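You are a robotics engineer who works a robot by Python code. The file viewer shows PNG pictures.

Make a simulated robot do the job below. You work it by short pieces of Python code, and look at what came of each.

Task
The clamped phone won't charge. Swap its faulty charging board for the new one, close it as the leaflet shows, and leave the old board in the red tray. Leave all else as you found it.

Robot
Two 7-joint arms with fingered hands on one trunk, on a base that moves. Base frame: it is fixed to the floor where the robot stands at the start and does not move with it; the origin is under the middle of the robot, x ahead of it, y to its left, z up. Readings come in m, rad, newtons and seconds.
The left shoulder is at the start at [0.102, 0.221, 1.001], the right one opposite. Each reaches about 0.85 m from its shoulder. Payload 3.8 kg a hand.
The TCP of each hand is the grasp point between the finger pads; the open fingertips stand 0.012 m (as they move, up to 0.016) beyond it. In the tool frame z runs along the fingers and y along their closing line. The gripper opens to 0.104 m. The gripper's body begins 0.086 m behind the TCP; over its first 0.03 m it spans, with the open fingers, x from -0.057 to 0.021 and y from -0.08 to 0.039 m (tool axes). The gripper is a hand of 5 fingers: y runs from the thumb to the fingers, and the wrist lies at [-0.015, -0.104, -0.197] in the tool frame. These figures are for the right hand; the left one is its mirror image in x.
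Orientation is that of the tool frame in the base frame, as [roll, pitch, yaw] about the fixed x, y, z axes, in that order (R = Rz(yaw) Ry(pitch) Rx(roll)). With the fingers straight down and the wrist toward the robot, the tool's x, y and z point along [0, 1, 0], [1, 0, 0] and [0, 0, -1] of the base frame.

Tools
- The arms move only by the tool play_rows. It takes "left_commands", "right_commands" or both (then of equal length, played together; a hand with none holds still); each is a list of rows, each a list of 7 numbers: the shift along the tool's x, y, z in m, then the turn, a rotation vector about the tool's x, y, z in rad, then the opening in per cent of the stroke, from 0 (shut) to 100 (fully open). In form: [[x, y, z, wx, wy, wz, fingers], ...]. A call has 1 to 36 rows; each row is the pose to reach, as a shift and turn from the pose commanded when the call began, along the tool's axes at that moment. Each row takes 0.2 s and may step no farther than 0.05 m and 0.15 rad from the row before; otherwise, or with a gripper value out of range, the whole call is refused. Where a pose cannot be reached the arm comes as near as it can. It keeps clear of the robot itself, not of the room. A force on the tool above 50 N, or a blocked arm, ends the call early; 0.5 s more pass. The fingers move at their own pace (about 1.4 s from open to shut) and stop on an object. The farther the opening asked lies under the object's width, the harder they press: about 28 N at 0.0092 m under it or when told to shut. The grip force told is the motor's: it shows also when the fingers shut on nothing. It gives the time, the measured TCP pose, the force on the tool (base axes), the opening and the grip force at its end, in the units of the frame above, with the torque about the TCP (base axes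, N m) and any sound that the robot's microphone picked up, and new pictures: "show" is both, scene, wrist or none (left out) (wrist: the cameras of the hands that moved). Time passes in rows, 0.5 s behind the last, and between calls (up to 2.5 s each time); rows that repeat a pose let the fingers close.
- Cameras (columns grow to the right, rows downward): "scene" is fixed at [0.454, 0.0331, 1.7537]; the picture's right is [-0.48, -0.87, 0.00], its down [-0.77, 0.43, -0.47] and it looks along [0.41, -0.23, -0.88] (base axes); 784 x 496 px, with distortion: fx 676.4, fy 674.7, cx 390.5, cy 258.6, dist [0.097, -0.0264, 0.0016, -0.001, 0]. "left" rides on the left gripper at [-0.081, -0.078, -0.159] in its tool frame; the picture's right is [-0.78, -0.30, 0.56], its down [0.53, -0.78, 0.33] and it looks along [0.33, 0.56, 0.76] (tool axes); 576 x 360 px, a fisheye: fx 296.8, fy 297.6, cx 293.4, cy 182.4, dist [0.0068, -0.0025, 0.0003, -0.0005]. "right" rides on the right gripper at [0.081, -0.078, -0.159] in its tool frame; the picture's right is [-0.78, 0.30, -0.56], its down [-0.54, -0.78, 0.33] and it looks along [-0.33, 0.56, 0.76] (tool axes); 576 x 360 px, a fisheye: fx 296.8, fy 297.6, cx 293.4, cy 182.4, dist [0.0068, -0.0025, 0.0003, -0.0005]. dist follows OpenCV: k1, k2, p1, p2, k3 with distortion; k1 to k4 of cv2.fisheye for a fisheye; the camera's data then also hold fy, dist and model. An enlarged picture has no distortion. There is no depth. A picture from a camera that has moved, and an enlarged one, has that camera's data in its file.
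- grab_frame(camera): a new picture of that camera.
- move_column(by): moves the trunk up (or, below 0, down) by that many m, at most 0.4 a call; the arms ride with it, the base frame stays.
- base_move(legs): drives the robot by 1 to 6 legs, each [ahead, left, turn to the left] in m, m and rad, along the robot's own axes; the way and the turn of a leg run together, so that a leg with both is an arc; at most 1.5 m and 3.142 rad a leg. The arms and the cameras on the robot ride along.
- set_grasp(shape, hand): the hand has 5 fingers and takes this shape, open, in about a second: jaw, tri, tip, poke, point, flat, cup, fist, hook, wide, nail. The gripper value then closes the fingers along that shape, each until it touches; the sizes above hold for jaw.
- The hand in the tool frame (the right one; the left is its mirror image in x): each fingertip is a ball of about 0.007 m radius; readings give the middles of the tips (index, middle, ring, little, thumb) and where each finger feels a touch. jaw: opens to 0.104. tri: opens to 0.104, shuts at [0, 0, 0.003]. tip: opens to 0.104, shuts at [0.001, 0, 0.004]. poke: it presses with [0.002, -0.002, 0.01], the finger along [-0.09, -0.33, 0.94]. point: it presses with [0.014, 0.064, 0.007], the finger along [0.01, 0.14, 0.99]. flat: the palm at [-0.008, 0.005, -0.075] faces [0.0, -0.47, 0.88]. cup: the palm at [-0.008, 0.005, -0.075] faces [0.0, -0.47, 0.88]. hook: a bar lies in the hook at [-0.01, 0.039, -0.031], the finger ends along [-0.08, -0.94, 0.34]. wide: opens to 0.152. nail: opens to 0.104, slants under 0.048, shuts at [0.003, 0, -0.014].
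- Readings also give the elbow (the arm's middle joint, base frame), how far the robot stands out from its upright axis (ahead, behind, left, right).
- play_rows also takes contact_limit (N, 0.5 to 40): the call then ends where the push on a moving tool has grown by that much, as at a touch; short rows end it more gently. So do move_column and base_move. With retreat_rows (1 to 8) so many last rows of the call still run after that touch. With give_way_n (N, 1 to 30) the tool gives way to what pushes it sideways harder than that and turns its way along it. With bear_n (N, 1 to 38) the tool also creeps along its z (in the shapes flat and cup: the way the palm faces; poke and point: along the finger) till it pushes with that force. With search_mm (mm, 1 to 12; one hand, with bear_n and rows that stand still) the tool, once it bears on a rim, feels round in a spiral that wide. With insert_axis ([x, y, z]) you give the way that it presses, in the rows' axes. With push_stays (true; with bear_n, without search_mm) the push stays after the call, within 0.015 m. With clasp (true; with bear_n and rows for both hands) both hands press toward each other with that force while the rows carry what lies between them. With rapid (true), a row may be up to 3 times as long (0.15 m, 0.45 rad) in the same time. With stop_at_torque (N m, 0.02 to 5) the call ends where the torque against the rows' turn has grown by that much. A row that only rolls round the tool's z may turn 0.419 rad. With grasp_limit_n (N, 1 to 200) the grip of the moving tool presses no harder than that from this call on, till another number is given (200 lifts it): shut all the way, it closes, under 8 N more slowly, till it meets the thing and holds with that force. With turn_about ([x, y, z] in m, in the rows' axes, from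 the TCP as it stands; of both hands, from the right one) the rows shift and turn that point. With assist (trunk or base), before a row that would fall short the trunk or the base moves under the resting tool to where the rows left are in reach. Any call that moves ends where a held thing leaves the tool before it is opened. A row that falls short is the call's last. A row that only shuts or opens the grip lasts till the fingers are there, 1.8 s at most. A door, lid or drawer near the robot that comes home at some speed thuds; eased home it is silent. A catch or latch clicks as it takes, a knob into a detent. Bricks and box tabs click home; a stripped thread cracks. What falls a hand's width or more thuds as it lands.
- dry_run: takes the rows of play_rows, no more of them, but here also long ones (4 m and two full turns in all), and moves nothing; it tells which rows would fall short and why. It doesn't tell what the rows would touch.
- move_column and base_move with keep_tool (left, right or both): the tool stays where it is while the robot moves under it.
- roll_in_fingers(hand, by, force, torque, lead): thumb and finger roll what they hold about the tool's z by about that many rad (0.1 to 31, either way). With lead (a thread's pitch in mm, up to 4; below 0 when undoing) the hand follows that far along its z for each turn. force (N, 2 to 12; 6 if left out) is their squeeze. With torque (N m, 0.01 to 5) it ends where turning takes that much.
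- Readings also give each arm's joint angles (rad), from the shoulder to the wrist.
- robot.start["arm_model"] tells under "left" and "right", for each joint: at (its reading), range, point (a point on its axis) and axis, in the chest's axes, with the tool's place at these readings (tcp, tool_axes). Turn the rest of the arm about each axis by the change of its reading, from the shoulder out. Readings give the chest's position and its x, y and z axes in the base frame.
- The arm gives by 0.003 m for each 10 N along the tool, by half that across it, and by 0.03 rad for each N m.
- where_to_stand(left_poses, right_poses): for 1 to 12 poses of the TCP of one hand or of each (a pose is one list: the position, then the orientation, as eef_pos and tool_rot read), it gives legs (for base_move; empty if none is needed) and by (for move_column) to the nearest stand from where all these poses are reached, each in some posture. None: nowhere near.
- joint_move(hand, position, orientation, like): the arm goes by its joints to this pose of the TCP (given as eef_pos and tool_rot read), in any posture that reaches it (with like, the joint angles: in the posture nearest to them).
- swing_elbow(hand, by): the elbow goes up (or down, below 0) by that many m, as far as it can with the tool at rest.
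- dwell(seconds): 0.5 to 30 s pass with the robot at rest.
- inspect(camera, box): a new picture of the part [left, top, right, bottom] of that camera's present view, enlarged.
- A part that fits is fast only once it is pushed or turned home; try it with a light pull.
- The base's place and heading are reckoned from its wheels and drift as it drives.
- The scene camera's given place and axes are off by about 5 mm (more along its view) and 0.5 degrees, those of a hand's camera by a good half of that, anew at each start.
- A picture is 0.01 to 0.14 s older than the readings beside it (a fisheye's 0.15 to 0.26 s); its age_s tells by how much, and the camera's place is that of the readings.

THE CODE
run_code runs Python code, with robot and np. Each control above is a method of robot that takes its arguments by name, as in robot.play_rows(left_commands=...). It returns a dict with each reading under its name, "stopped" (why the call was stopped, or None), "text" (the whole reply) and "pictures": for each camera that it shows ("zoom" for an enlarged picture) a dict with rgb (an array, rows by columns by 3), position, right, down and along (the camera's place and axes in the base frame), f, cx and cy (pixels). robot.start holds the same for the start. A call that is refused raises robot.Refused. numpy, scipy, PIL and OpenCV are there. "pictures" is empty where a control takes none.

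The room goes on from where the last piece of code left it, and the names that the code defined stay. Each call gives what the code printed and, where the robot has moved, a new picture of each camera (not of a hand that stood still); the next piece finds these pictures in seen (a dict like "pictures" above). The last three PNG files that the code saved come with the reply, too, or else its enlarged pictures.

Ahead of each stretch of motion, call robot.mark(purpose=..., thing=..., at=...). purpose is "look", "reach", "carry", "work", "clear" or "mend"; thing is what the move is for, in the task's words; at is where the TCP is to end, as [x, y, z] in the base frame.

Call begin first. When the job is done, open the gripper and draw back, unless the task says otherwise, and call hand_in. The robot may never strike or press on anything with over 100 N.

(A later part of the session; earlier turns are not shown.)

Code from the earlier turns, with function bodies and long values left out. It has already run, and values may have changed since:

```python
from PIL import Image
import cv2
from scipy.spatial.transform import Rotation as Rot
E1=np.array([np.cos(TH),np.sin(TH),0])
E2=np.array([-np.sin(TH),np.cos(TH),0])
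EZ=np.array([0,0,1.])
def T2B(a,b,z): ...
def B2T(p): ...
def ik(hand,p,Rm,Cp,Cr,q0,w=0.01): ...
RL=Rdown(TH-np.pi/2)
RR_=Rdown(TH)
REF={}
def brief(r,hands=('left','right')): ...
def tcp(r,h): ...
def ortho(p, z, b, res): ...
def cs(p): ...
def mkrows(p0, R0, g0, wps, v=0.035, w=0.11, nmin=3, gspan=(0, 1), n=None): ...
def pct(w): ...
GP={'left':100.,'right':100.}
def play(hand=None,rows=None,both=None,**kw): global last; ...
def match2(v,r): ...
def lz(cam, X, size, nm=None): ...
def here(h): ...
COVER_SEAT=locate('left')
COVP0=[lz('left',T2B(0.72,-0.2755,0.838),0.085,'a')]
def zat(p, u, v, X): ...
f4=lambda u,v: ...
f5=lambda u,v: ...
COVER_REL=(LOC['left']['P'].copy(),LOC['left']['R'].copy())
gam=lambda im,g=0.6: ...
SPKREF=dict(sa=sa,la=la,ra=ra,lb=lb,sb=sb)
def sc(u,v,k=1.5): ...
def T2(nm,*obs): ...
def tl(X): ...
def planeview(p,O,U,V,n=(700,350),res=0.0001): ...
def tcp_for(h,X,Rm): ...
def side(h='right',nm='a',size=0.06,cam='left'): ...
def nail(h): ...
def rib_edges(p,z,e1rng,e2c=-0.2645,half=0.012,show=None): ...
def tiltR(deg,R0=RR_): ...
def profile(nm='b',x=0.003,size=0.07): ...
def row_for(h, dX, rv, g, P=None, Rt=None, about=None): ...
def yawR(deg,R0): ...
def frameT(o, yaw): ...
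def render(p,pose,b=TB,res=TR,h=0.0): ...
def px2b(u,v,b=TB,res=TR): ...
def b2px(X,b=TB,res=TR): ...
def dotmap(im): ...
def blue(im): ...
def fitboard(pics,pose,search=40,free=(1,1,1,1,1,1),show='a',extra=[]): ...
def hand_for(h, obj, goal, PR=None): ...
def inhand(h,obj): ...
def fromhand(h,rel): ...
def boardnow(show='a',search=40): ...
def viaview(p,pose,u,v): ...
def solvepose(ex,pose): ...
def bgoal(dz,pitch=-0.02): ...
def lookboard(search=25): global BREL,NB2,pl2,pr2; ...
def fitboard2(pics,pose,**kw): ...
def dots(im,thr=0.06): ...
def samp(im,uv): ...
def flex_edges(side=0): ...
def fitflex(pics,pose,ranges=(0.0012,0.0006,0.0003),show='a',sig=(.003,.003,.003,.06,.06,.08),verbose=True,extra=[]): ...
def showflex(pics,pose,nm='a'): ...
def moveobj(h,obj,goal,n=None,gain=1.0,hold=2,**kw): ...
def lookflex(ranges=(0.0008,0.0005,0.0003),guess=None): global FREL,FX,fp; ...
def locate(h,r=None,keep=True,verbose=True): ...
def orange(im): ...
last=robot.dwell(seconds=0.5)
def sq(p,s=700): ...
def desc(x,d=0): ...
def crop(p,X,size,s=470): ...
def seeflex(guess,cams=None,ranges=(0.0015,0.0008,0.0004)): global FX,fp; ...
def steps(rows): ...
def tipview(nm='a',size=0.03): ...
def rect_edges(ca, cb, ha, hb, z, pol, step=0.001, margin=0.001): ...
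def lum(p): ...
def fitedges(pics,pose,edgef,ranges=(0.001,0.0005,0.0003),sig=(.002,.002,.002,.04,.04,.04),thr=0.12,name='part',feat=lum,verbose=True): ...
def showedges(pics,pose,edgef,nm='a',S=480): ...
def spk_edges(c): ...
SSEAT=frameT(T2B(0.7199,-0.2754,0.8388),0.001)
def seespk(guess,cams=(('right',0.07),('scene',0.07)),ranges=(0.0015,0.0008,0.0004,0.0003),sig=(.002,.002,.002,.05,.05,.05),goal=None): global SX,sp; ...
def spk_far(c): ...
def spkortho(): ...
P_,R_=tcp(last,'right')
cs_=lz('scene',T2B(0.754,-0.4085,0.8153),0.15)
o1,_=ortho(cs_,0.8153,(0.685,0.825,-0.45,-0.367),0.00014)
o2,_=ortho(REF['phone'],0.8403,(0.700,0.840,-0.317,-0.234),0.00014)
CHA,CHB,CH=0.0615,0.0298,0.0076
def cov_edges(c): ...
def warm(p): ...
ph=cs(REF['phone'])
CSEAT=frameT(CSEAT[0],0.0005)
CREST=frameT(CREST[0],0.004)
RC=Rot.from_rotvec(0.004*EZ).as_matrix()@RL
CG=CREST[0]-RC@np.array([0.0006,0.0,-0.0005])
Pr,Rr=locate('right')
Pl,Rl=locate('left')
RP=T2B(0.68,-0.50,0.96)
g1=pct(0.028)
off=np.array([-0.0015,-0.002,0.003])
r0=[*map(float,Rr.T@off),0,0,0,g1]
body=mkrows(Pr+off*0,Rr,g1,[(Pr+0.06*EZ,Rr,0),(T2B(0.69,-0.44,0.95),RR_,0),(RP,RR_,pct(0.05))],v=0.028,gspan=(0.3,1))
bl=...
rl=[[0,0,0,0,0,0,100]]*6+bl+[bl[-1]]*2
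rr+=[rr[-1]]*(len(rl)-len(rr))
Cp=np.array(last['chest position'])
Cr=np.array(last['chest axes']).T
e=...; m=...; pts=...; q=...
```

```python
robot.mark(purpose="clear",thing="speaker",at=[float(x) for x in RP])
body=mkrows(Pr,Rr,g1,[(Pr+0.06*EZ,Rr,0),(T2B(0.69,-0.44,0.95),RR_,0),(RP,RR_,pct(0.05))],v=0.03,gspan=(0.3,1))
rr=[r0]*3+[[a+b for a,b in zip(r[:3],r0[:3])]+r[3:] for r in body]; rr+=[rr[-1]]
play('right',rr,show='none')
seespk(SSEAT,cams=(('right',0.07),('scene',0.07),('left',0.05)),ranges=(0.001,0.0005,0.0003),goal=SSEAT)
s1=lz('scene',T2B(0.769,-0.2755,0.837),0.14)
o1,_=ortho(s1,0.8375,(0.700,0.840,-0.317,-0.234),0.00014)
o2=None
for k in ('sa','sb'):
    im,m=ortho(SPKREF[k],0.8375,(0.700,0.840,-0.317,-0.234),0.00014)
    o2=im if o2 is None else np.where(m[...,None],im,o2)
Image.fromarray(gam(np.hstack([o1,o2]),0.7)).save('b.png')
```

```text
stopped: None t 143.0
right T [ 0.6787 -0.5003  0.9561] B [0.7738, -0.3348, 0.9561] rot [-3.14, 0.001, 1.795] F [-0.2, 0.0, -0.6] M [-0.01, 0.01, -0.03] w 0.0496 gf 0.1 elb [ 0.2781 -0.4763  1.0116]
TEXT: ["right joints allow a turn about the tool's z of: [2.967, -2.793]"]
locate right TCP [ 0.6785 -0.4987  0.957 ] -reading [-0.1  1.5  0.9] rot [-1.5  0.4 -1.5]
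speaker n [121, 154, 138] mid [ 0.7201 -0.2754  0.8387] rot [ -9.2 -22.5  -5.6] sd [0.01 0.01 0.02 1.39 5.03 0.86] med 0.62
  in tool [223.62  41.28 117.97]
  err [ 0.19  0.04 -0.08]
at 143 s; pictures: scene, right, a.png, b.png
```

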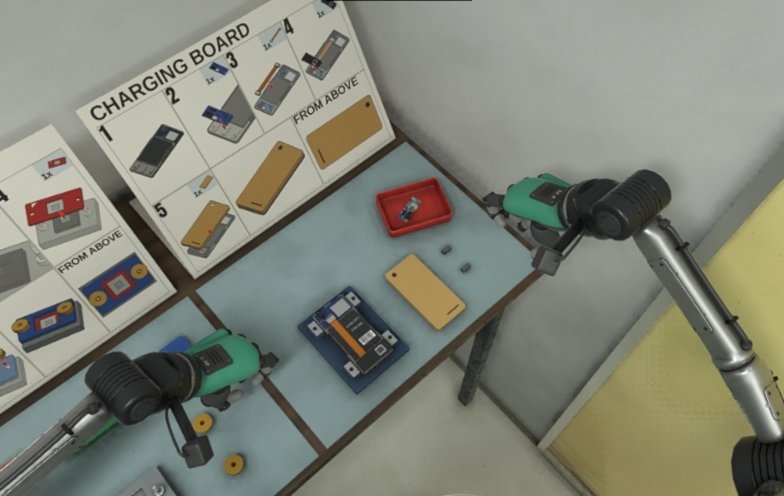

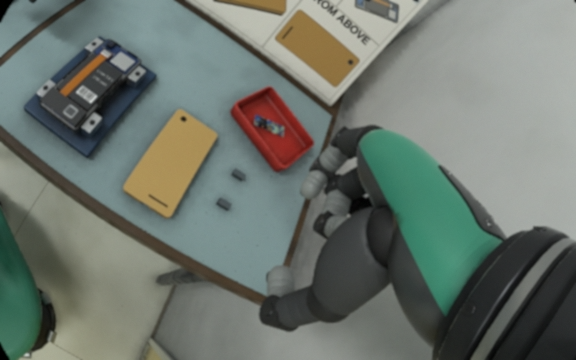

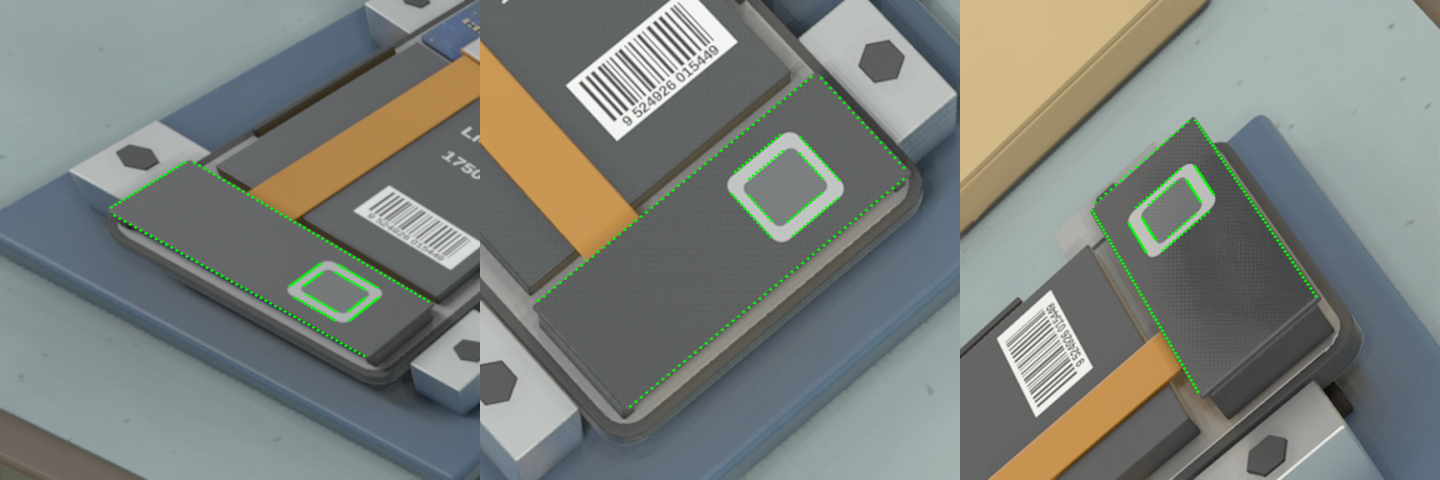

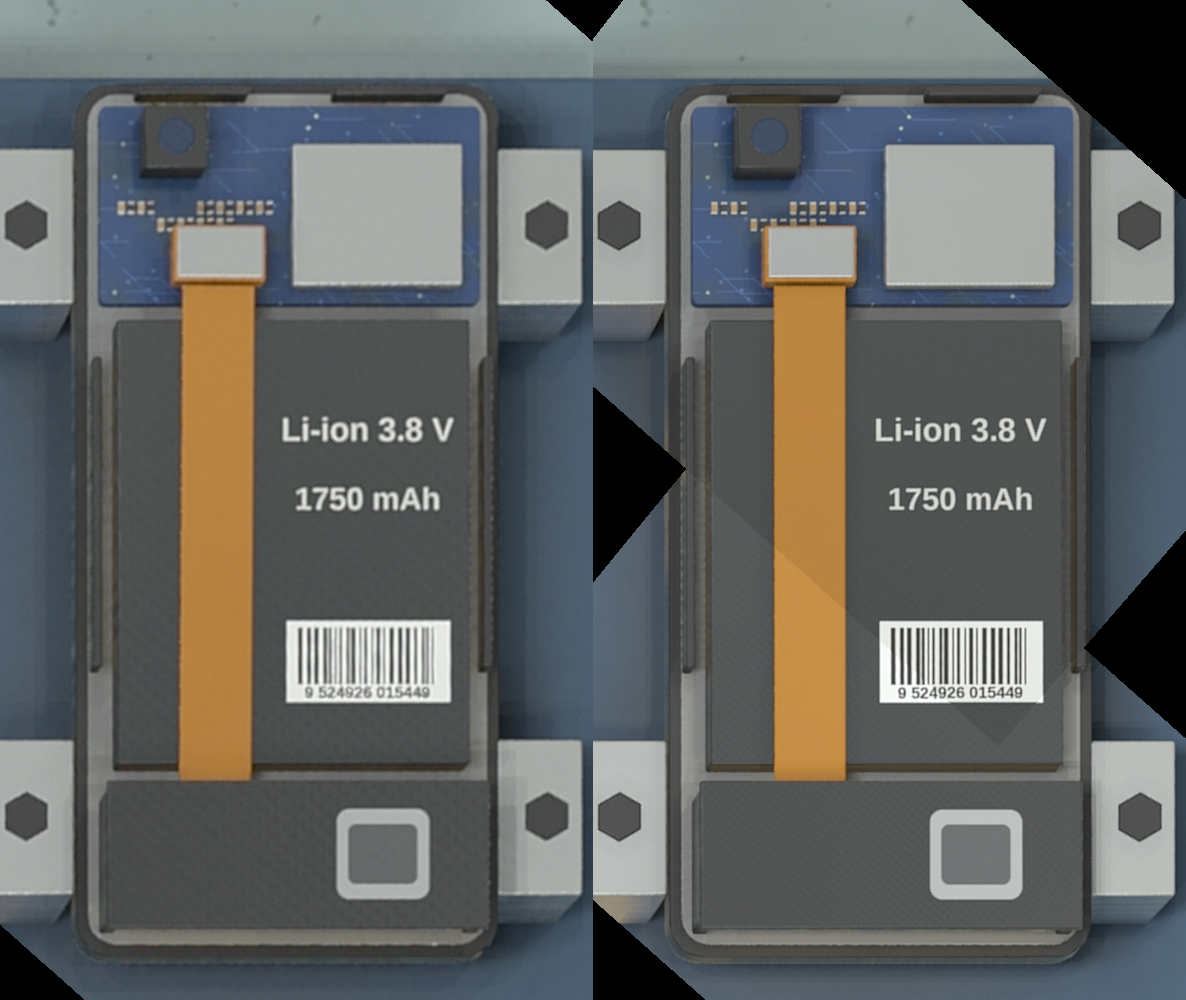

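```python
robot.mark(purpose="reach",thing="back cover",at=[float(x) for x in CG])
last=robot.set_grasp(shape='tri',hand='left'); GP['left']=100.0; brief(last,['left'])
Pl,Rl=locate('left')
bl=mkrows(Pl,Rl,100,[(T2B(0.785,-0.17,0.90),RL,0),(CG+0.07*EZ+0.015*E2,RC,0),(CG+0.015*EZ,RC,pct(0.074))],v=0.03,gspan=(0.2,0.8)); bl+=[bl[-1]]*2
play('left',bl,show='none')
def seecov(guess,cams=None,ranges=(0.0015,0.0008,0.0004,0.0003),sig=(.002,.002,.002,.03,.03,.03),goal=None):
    global CX,cp
    locate('left'); locate('right',keep=False,verbose=False)
    g=guess() if callable(guess) else guess
    if cams is None: cams=(('left',-0.035,0.09),('right',0.0,0.12),('scene',0.0,0.15))
    cp=[lz(c,g[0]+g[1][:,0]*a,s) for c,a,s in cams]
    CX=fitedges(cp,g,cov_edges,ranges=ranges,sig=sig,feat=warm,name='cover'); showedges(cp[:3],CX,cov_edges)
    print('  in tool',np.round(inhand('left',CX)[0]*1000,2))
    if goal is not None: print('  err',np.round(B2T(CX[0]-goal[0])*1000,2))
seecov(CREST); print(last['left_fingertips'])
```

```text
stopped: None t 143.9
left T [ 0.7962 -0.111   0.8486] B [0.8008, 0.071, 0.8486] rot [3.14, -0.003, 0.227] F [0.1, 0.6, -1.2] M [0.02, 0.03, -0.02] w 0.0933 gf 0.1 elb [0.749  0.3159 1.0567]
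locate left TCP [ 0.7947 -0.1119  0.8502] -reading [-1.5 -1.   1.6] rot [-0.7 -3.7  0.7]
stopped: None t 151.6
left T [ 0.7532 -0.4043  0.8295] B [0.8248, -0.2245, 0.8295] rot [3.141, 0.006, 0.225] F [0.2, 0.1, 0.0] M [-0.01, 0.0, 0.05] w 0.0741 gf 0.0 elb [0.7318 0.0278 1.0345]
TEXT: ["left joints allow a turn about the tool's z of: [0.698, -1.396]"]
locate left TCP [ 0.7537 -0.4034  0.8296] -reading [0.5 0.9 0.1] rot [ 1.6  4.5 -0.9]
cover n [129, 161, 102] mid [ 0.7542 -0.407   0.8159] rot [ 2.5 -1.   3.1] sd [0.01 0.01 0.03 1.16 0.83 0.26] med 0.31
  in tool [ 0.53  3.6  13.72]
[[-0.0075, 0.0439, 0.0047], [0.009, 0.0436, 0.0042], [0.0255, -0.0074, -0.0553], [0.0373, -0.0079, -0.0616], [0.0002, -0.0446, 0.0029]]
at 152 s; pictures: scene, left, a.png
```

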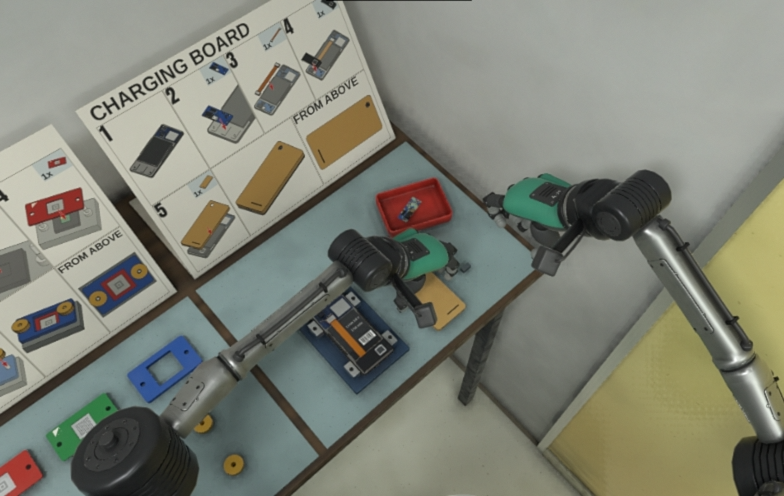

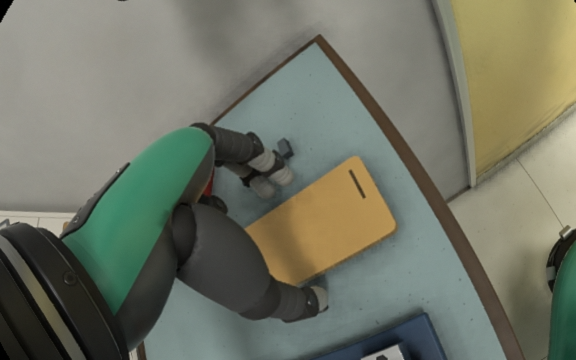

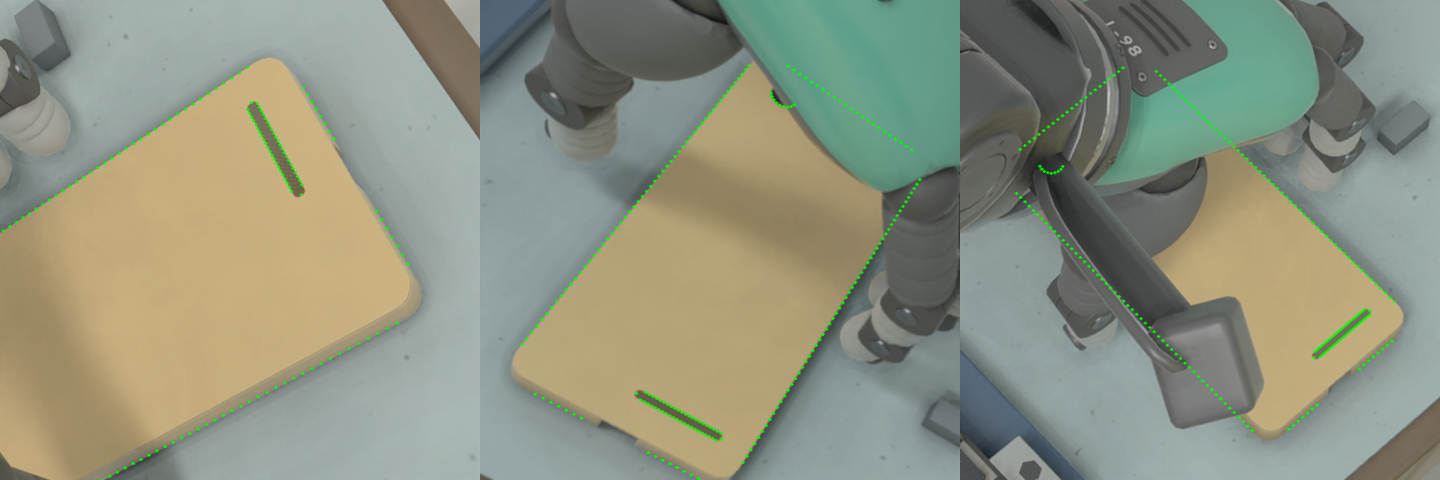

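```python
CREST=CX
Pl,Rl=here('left')
dX=-0.0034*E2-0.008*EZ; lat=dX-dX[2]*EZ; rv=np.array(0.004*EZ-0.004*E2)
rows=[row_for('left',lat*a+dX[2]*EZ*b,rv*a,GP['left'],about=Pl) for a,b in ((0.5,0.35),(0.95,0.8),(1,1),(1,1),(1,1),(1,1))]
play('left',rows,show='none',bear_n=3)
print(last['left_touch'],last['left_mean force'],last['left_fingertips'])
seecov(CREST)
Pl,Rl=here('left'); ft=np.array(last['left_fingertips']); Wt=Pl+ft@Rl.T
a=lz('right',Wt[0],0.03); b=lz('right',Wt[4],0.03); c=lz('left',Wt[0],0.03)
Image.fromarray(np.hstack([sq(a,470),sq(b,470),sq(c,470)])).save('b.png')
```

```text
stopped: None t 152.9
left T [ 0.7534 -0.4068  0.8139] B [0.8256, -0.2269, 0.8139] rot [3.141, 0.004, 0.234] F [0.2, -0.2, 0.9] M [-0.05, -0.04, 0.02] w 0.0741 gf 0.0 elb [0.7263 0.0236 1.031 ]
TEXT: ["left joints allow a turn about the tool's z of: [0.524, -1.396]"]
[None, [0.0128, 0.0456, 0.0125], None, None, None] [0.28, -0.23, -0.49] [[-0.0075, 0.0439, 0.0047], [0.009, 0.0436, 0.0042], [0.0255, -0.0074, -0.0553], [0.0373, -0.0079, -0.0616], [0.0002, -0.0446, 0.0029]]
locate left TCP [ 0.7532 -0.4063  0.8167] -reading [-0.2  0.5  2.8] rot [0.4 4.1 8.4]
cover n [130, 140, 95] mid [ 0.7541 -0.407   0.816 ] rot [ 4.9 -1.6  3.4] sd [0.01 0.01 0.04 1.28 1.05 0.37] med 0.33
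  in tool [0.96 0.68 0.74]
at 153 s; pictures: scene, left, a.png, b.png
```

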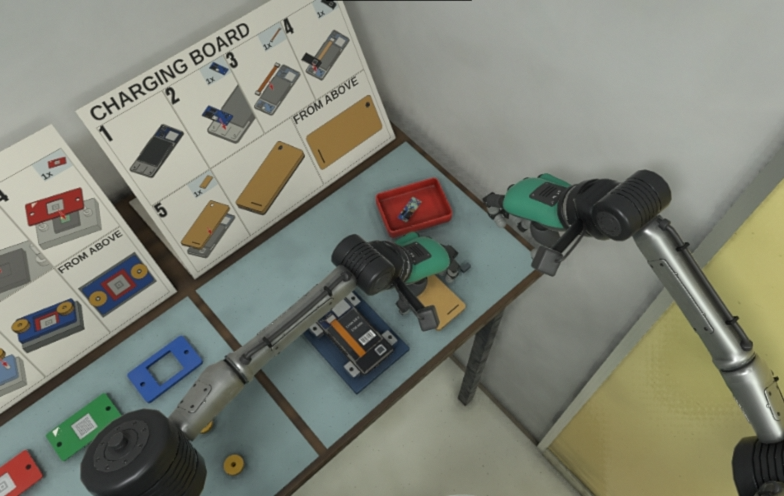

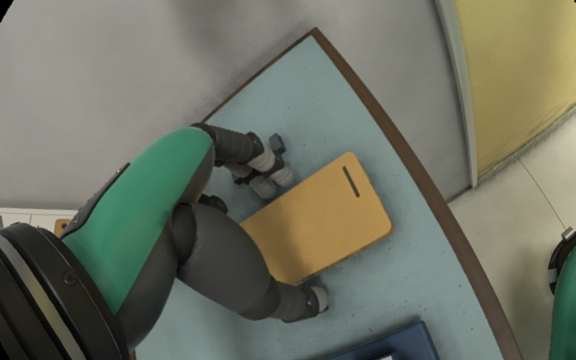

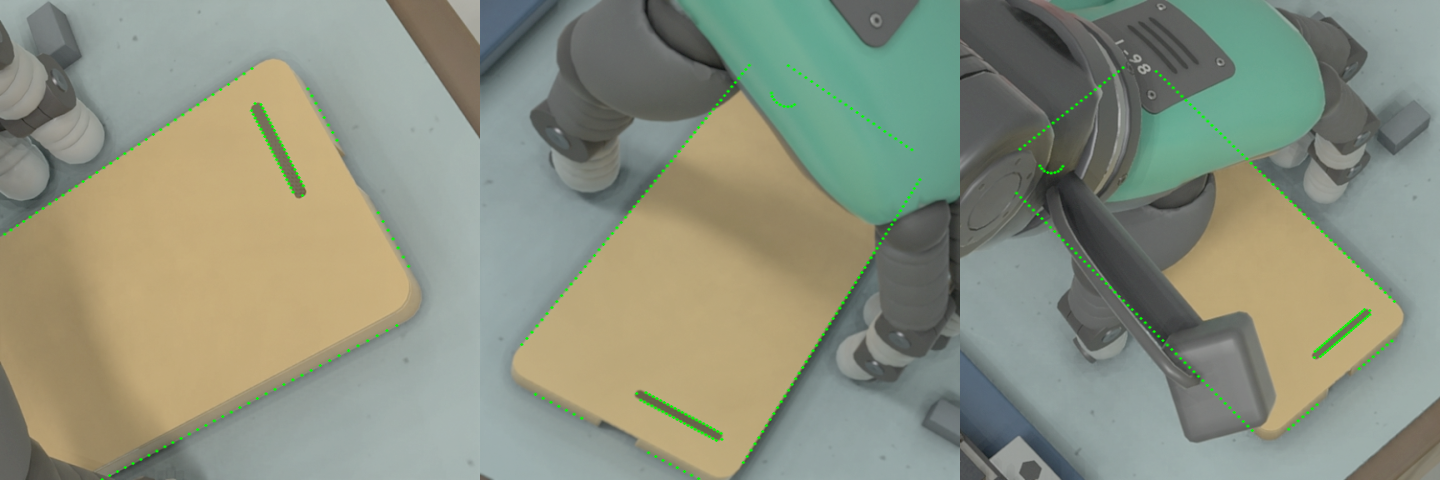

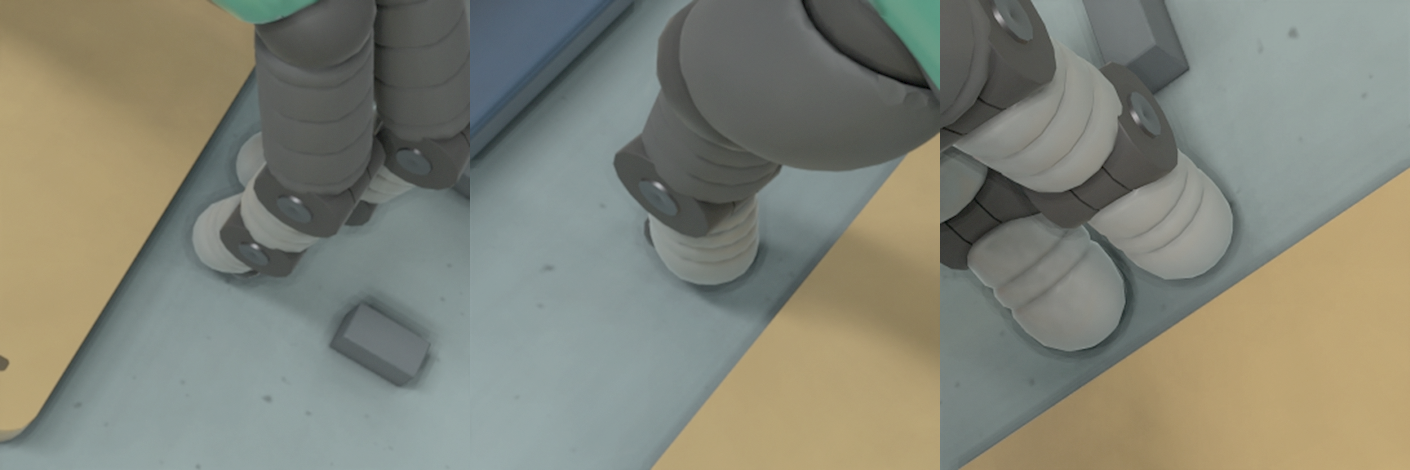

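```python
g=GP['left']
rows=[[0,0,0,0,0,0,g]]*2+[[0,0,0,0,0,0,0]]*5
play('left',rows,show='none',bear_n=4,grasp_limit_n=10)
print(last['left_touch'],last['left_mean force'],last['left_fingertips'])
seecov(CREST)
Pl,Rl=here('left'); ft=np.array(last['left_fingertips']); Wt=Pl+ft@Rl.T
a=lz('right',Wt[0],0.02); b=lz('right',Wt[4],0.02); c=lz('left',Wt[0],0.03)
Image.fromarray(np.hstack([sq(a,470),sq(b,470),sq(c,470)])).save('b.png')
```

```text
stopped: None t 155.0
left T [ 0.7537 -0.4068  0.8134] B [0.8259, -0.2268, 0.8134] rot [3.139, 0.004, 0.234] F [0.0, -1.7, 4.4] M [-0.02, 0.0, -0.02] w 0.0553 gf 10.0 elb [0.7263 0.0236 1.031 ]
TEXT: ["left joints allow a turn about the tool's z of: [0.524, -1.396]"]
[[-0.0079, 0.0285, 0.0041], [0.0099, 0.031, 0.0075], None, None, [-0.0012, -0.0335, 0.0042]] [-0.12, -0.26, 3.66] [[-0.0094, 0.0328, 0.0045], [0.0087, 0.0338, 0.0037], [0.0251, -0.0066, -0.0582], [0.0358, -0.0077, -0.0632], [-0.0002, -0.0372, 0.003]]
locate left TCP [ 0.7534 -0.4074  0.8155] -reading [-0.3 -0.6  2.1] rot [-5.   3.1  7.7]
cover n [78, 54, 55] mid [ 0.7545 -0.4069  0.8172] rot [ 17.2 -13.7 -13.4] sd [0.05 0.11 0.32 7.26 3.83 1.57] med 0.36
  in tool [ 1.12 -0.46 -1.63]
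at 155 s; pictures: scene, left, a.png, b.png
```

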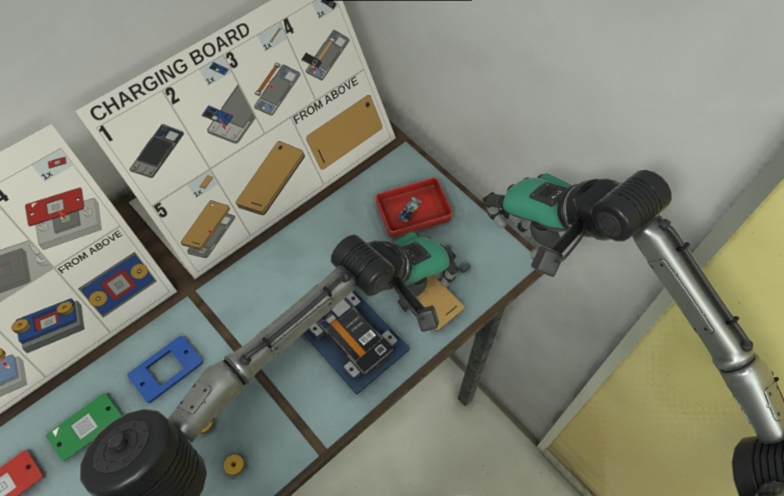

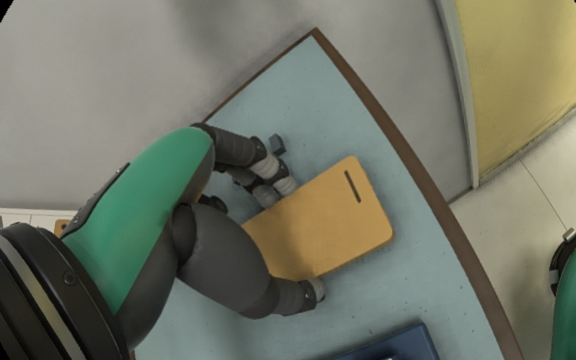

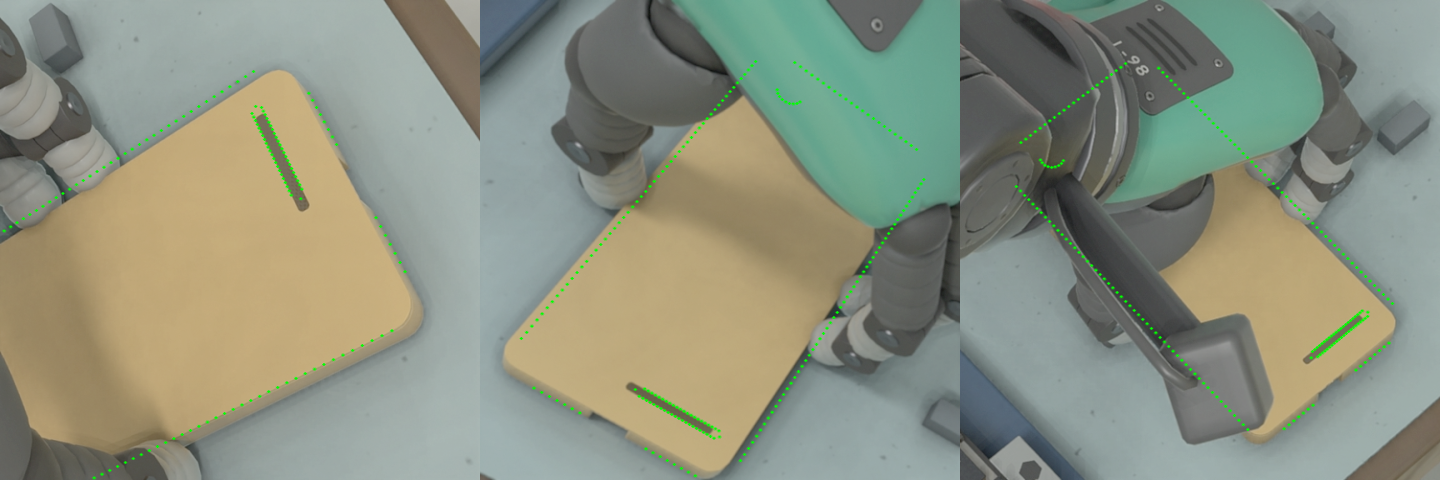

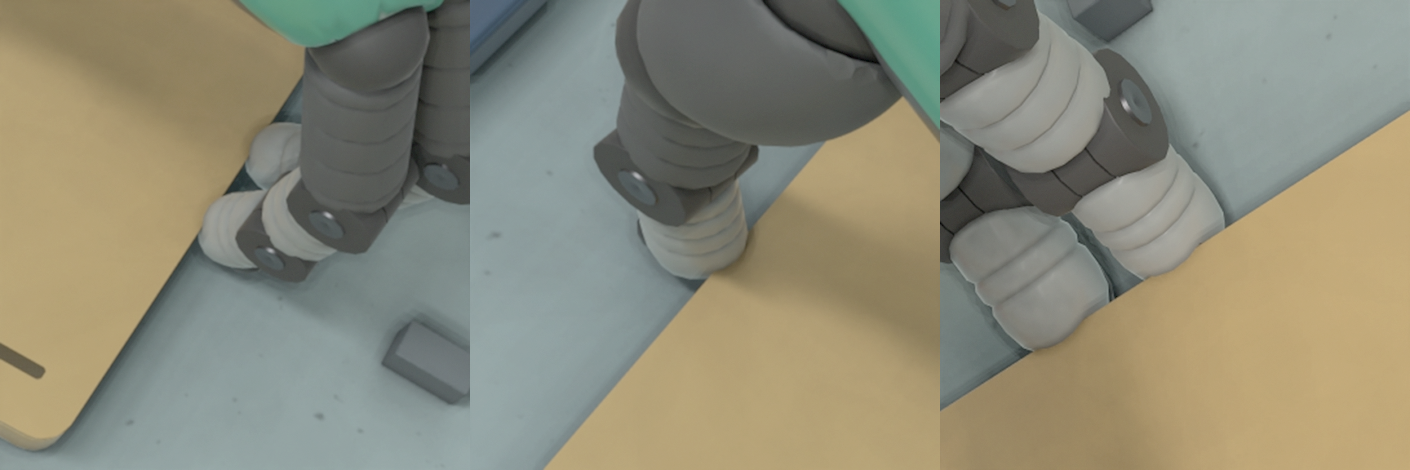

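```python
seecov(frameT(CREST[0]+0.001*E2,-0.04),ranges=(0.0025,0.0015,0.0008,0.0004,0.0003))
```

```text
locate left TCP [ 0.7534 -0.4074  0.8155] -reading [-0.3 -0.6  2.1] rot [-5.   3.1  7.7]
cover n [113, 126, 83] mid [ 0.7547 -0.405   0.8159] rot [  4.8   0.4 -16.9] sd [0.02 0.01 0.05 1.55 1.29 0.42] med 0.52
  in tool [ 1.36 -2.35 -0.35]
at 155 s; pictures: a.png
```

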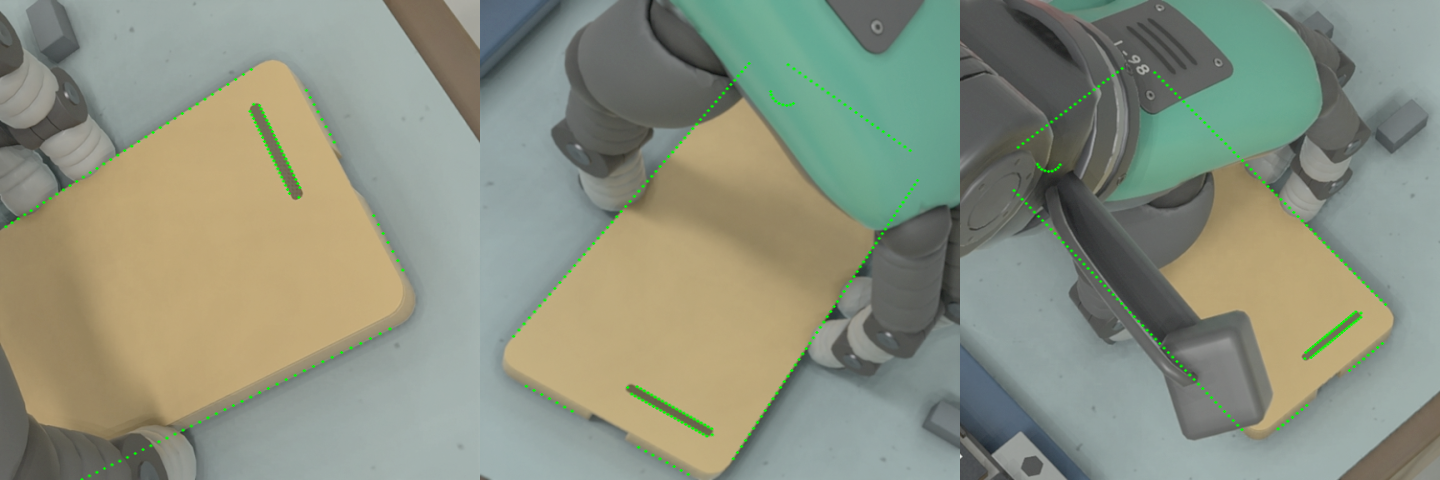

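```python
CREL=inhand('left',CX)
Pl,Rl=here('left')
goal=(CSEAT[0]+0.015*EZ,CSEAT[1]); Pg,Rgo=hand_for('left',(CX[0],frameT(CX[0],-0.017)[1]),goal)
rl=mkrows(Pl,Rl,0,[(Pl+0.035*EZ,Rl,0),(Pl+0.062*EZ+0.02*E2,Rl,0),(Pg+0.025*EZ-0.012*E2,Rgo,0),(Pg,Rgo,0)],v=0.018); rl+=[rl[-1]]*2
print([np.round(B2T(Pl+Rl@np.array(r[:3])),3).tolist() for r in rl])
robot.mark(purpose="carry",thing="back cover",at=[float(x) for x in Pg-0.014*EZ])
play('left',rl,show='none')
print(last['left_touch'],last['left_fingertips'])
seecov(lambda:fromhand('left',CREL),ranges=(0.0025,0.0015,0.0008,0.0004,0.0003),goal=CSEAT)
```

```text
[[0.753, -0.407, 0.819], [0.753, -0.407, 0.827], [0.753, -0.406, 0.84], [0.753, -0.402, 0.854], [0.753, -0.395, 0.867], [0.755, -0.381, 0.873], [0.757, -0.367, 0.877], [0.759, -0.352, 0.878], [0.761, -0.338, 0.879], [0.763, -0.323, 0.878], [0.765, -0.309, 0.876], [0.767, -0.295, 0.872], [0.768, -0.284, 0.864], [0.768, -0.279, 0.858], [0.768, -0.278, 0.855], [0.768, -0.278, 0.855], [0.768, -0.278, 0.855]]
stopped: None t 158.7
left T [ 0.7672 -0.2795  0.8507] B [0.8104, -0.0998, 0.8507] rot [-3.14, -0.005, 0.253] F [-1.2, -0.2, 0.3] M [-0.05, 0.0, 0.04] w 0.0542 gf 10.0 elb [0.7716 0.1516 1.0298]
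TEXT: ["left joints allow a turn about the tool's z of: [1.745, -2.967]"]
[[-0.0086, 0.0285, 0.0041], [0.0086, 0.0278, 0.0046], None, None, [0.0007, -0.0315, 0.0033]] [[-0.0094, 0.0328, 0.0045], [0.0093, 0.033, 0.0038], [0.0251, -0.0052, -0.0648], [0.0369, -0.0052, -0.0716], [-0.0002, -0.0372, 0.003]]
locate left TCP [ 0.7666 -0.2795  0.8515] -reading [-0.6  0.1  0.8] rot [ 3.3 -3.4 23.6]
cover n [109, 110, 99] mid [ 0.7681 -0.277   0.8517] rot [ 6.5 21.9  8.9] sd [0.02 0.02 0.03 1.12 0.82 0.47] med 0.83
  in tool [ 1.63 -2.39 -0.24]
  err [-1.   -1.59 11.44]
at 159 s; pictures: scene, left, a.png
```

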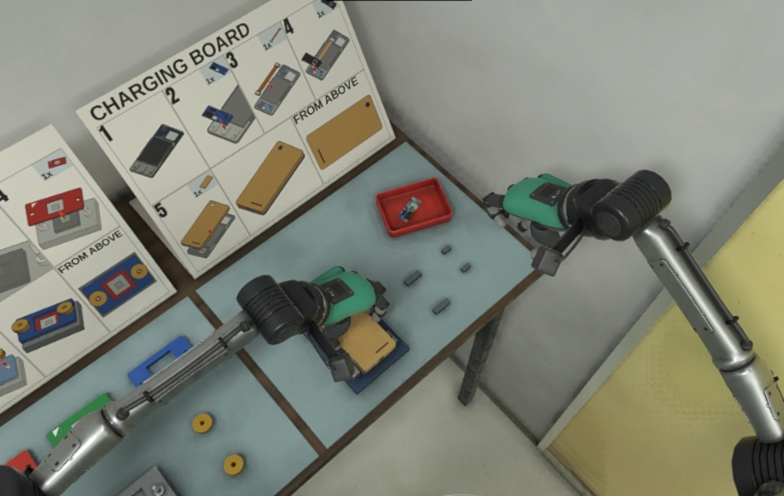

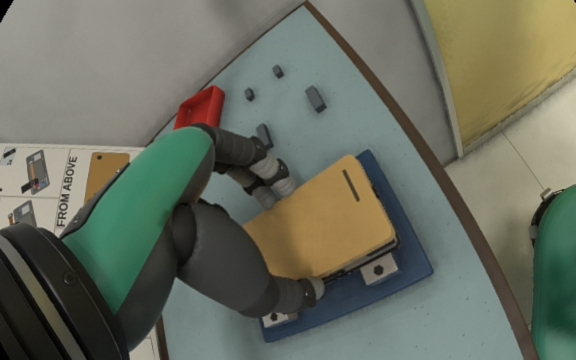

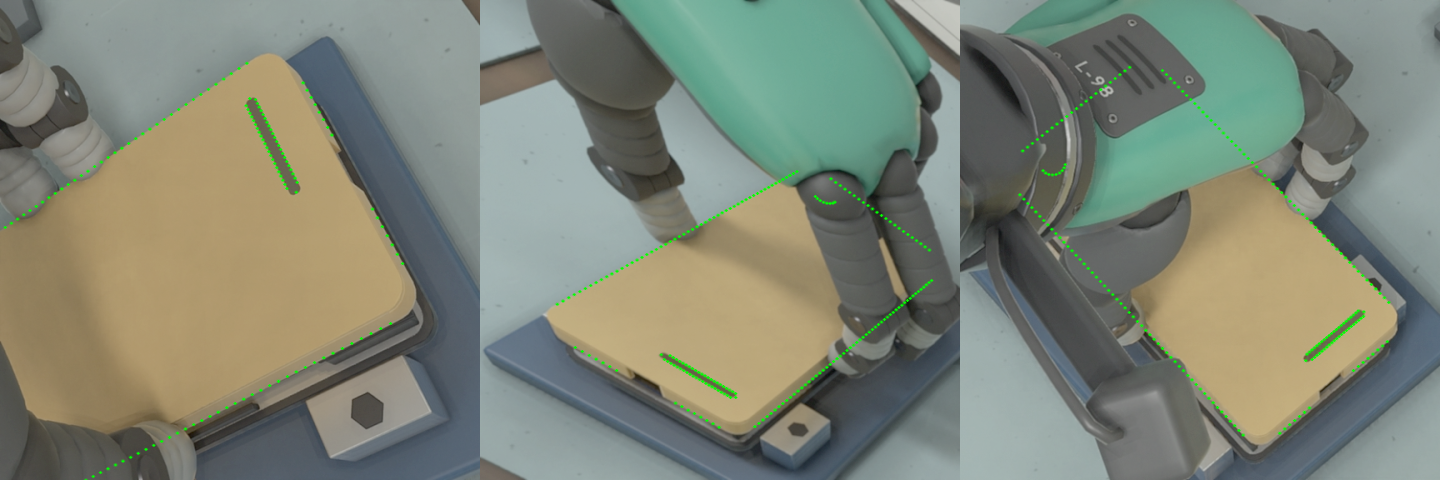

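```python
seecov(CX,cams=(('left',-0.04,0.07),('right',-0.035,0.07),('right',0.02,0.08),('scene',-0.03,0.09)),ranges=(0.0008,0.0004,0.0003),goal=CSEAT)
showedges(cp[:2],CX,cov_edges,'a',700); showedges(cp[2:],CX,cov_edges,'b',700)
def cov_top(c): return [e for e in cov_edges(c) if e[0][2]>-0.001]
_=fitedges(cp,CX,cov_top,ranges=(0.0008,0.0004,0.0003),sig=(.002,.002,.002,.03,.03,.03),feat=warm,name='top only')
```

```text
locate left TCP [ 0.7666 -0.2795  0.8515] -reading [-0.6  0.1  0.8] rot [ 3.3 -3.4 23.6]
cover n [96, 120, 55, 100] mid [ 0.7682 -0.277   0.8516] rot [ 2.8 21.7  9.2] sd [0.02 0.03 0.04 1.1  1.16 0.68] med 0.54
  in tool [ 1.68 -2.46 -0.13]
  err [-0.94 -1.52 11.32]
top only n [65, 86, 50, 69] mid [ 0.7682 -0.2771  0.8516] rot [12.9 22.6  9.7] sd [0.02 0.04 0.04 2.02 1.04 0.62] med 0.4
at 159 s; pictures: a.png, b.png
```

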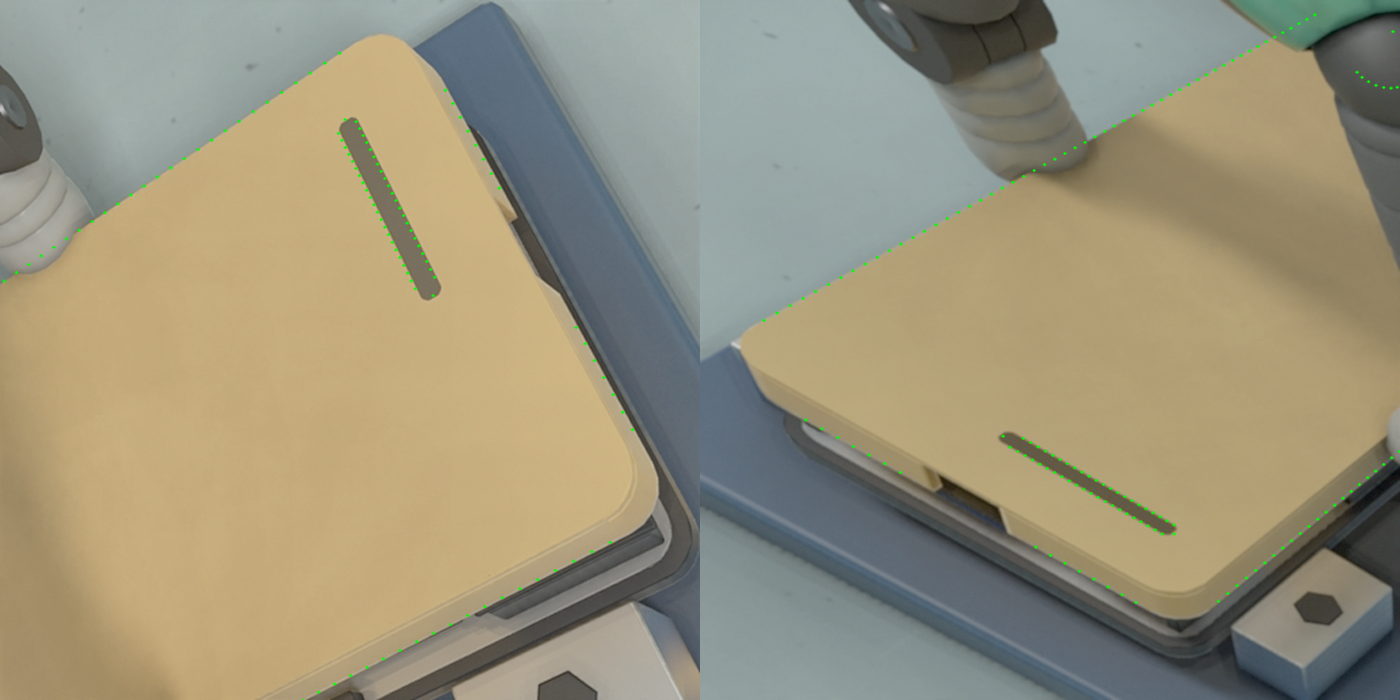

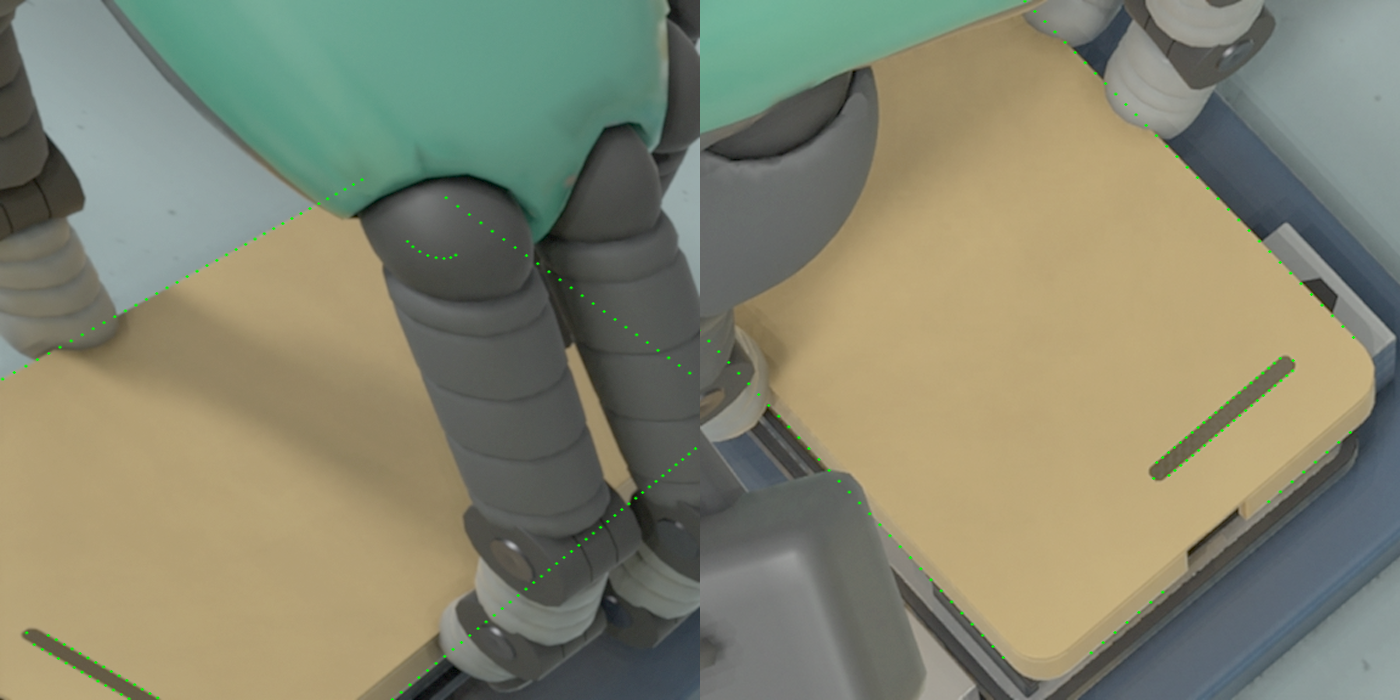

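```python
CREL=inhand('left',CX)
dX=CSEAT[0]+0.0045*EZ-CX[0]; rv=-0.006*E1-0.022*E2-0.0087*EZ
lat=dX-dX[2]*EZ; lat=lat-0.0003*E2
rows=[row_for('left',lat*a+dX[2]*EZ*b,rv*a,0,about=CX[0]) for a,b in ((0.45,0.1),(0.9,0.35),(1,0.7),(1,0.93),(1,1),(1,1),(1,1))]
play('left',rows,show='none',contact_limit=3)
CC=(('left',-0.04,0.07),('right',-0.025,0.09),('scene',-0.03,0.09))
seecov(lambda:fromhand('left',CREL),cams=CC,ranges=(0.0015,0.0008,0.0004,0.0003),goal=CSEAT); print(last['left_mean force'])
```

```text
stopped: None t 160.3
left T [ 0.7676 -0.2765  0.8445] B [0.8101, -0.0967, 0.8445] rot [3.138, -0.022, 0.244] F [-0.1, 0.5, 0.8] M [0.02, -0.03, -0.01] w 0.0543 gf 10.2 elb [0.7733 0.156  1.0242]
TEXT: ["left joints allow a turn about the tool's z of: [1.92, -2.967]"]
locate left TCP [ 0.7683 -0.2764  0.8464] -reading [0.7 0.  1.9] rot [ -2.6 -22.2  18.2]
cover n [99, 106, 107] mid [ 0.7696 -0.2739  0.8467] rot [-2.6  0.7 -6.4] sd [0.01 0.02 0.04 1.22 1.   0.58] med 0.56
  in tool [ 1.36 -2.49 -0.29]
  err [0.52 1.52 6.44]
[0.36, -0.26, 0.3]
at 160 s; pictures: scene, left, a.png
```

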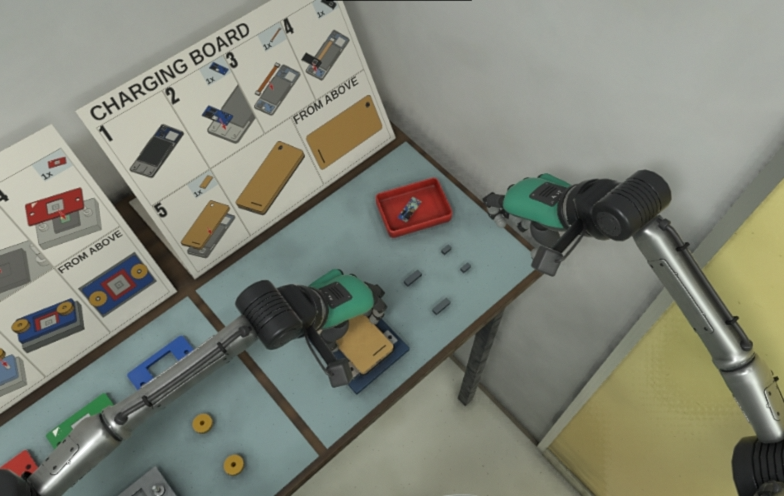

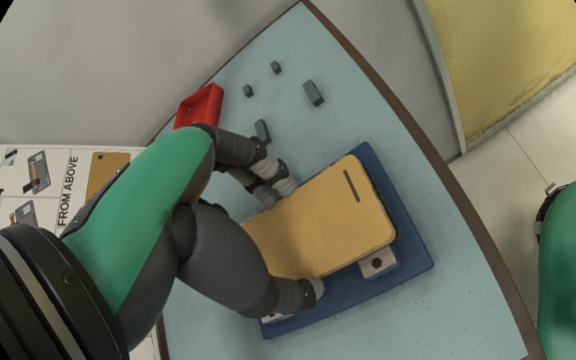

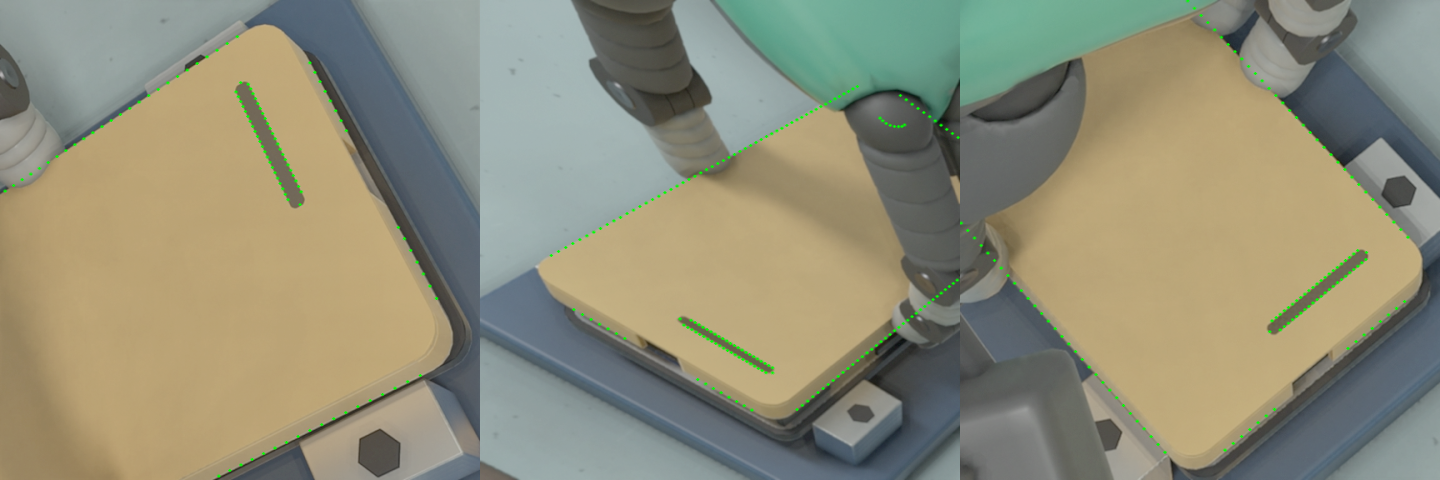

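```python
CREL=inhand('left',CX)
dX=-0.0004*E1-0.0012*E2-0.0032*EZ; rv=0.004*EZ
lat=dX-dX[2]*EZ
rows=[row_for('left',lat*a+dX[2]*EZ*b,rv*a,0,about=CX[0]) for a,b in ((0.7,0.05),(1,0.4),(1,0.85),(1,1),(1,1),(1,1))]
play('left',rows,show='none',contact_limit=3)
seecov(lambda:fromhand('left',CREL),cams=CC,ranges=(0.0015,0.0008,0.0004,0.0003),goal=CSEAT); print(last['left_mean force'])
```

```text
stopped: None t 161.7
left T [ 0.7673 -0.2783  0.8422] B [0.8102, -0.0986, 0.8422] rot [3.138, -0.022, 0.244] F [0.2, 0.7, 0.2] M [-0.05, 0.0, 0.0] w 0.0541 gf 9.6 elb [0.7739 0.1557 1.0226]
TEXT: ["left joints allow a turn about the tool's z of: [1.92, -2.967]"]
locate left TCP [ 0.7681 -0.2786  0.8434] -reading [ 0.8 -0.3  1.2] rot [ -2.2 -22.5  18.4]
cover n [99, 114, 107] mid [ 0.7691 -0.2761  0.8438] rot [ -6.  -15.   -2.3] sd [0.01 0.02 0.04 1.12 1.01 0.47] med 0.48
  in tool [ 1.14 -2.55 -0.32]
  err [ 0.02 -0.64  3.5 ]
[0.46, 0.07, -0.42]
at 162 s; pictures: scene, a.png
```

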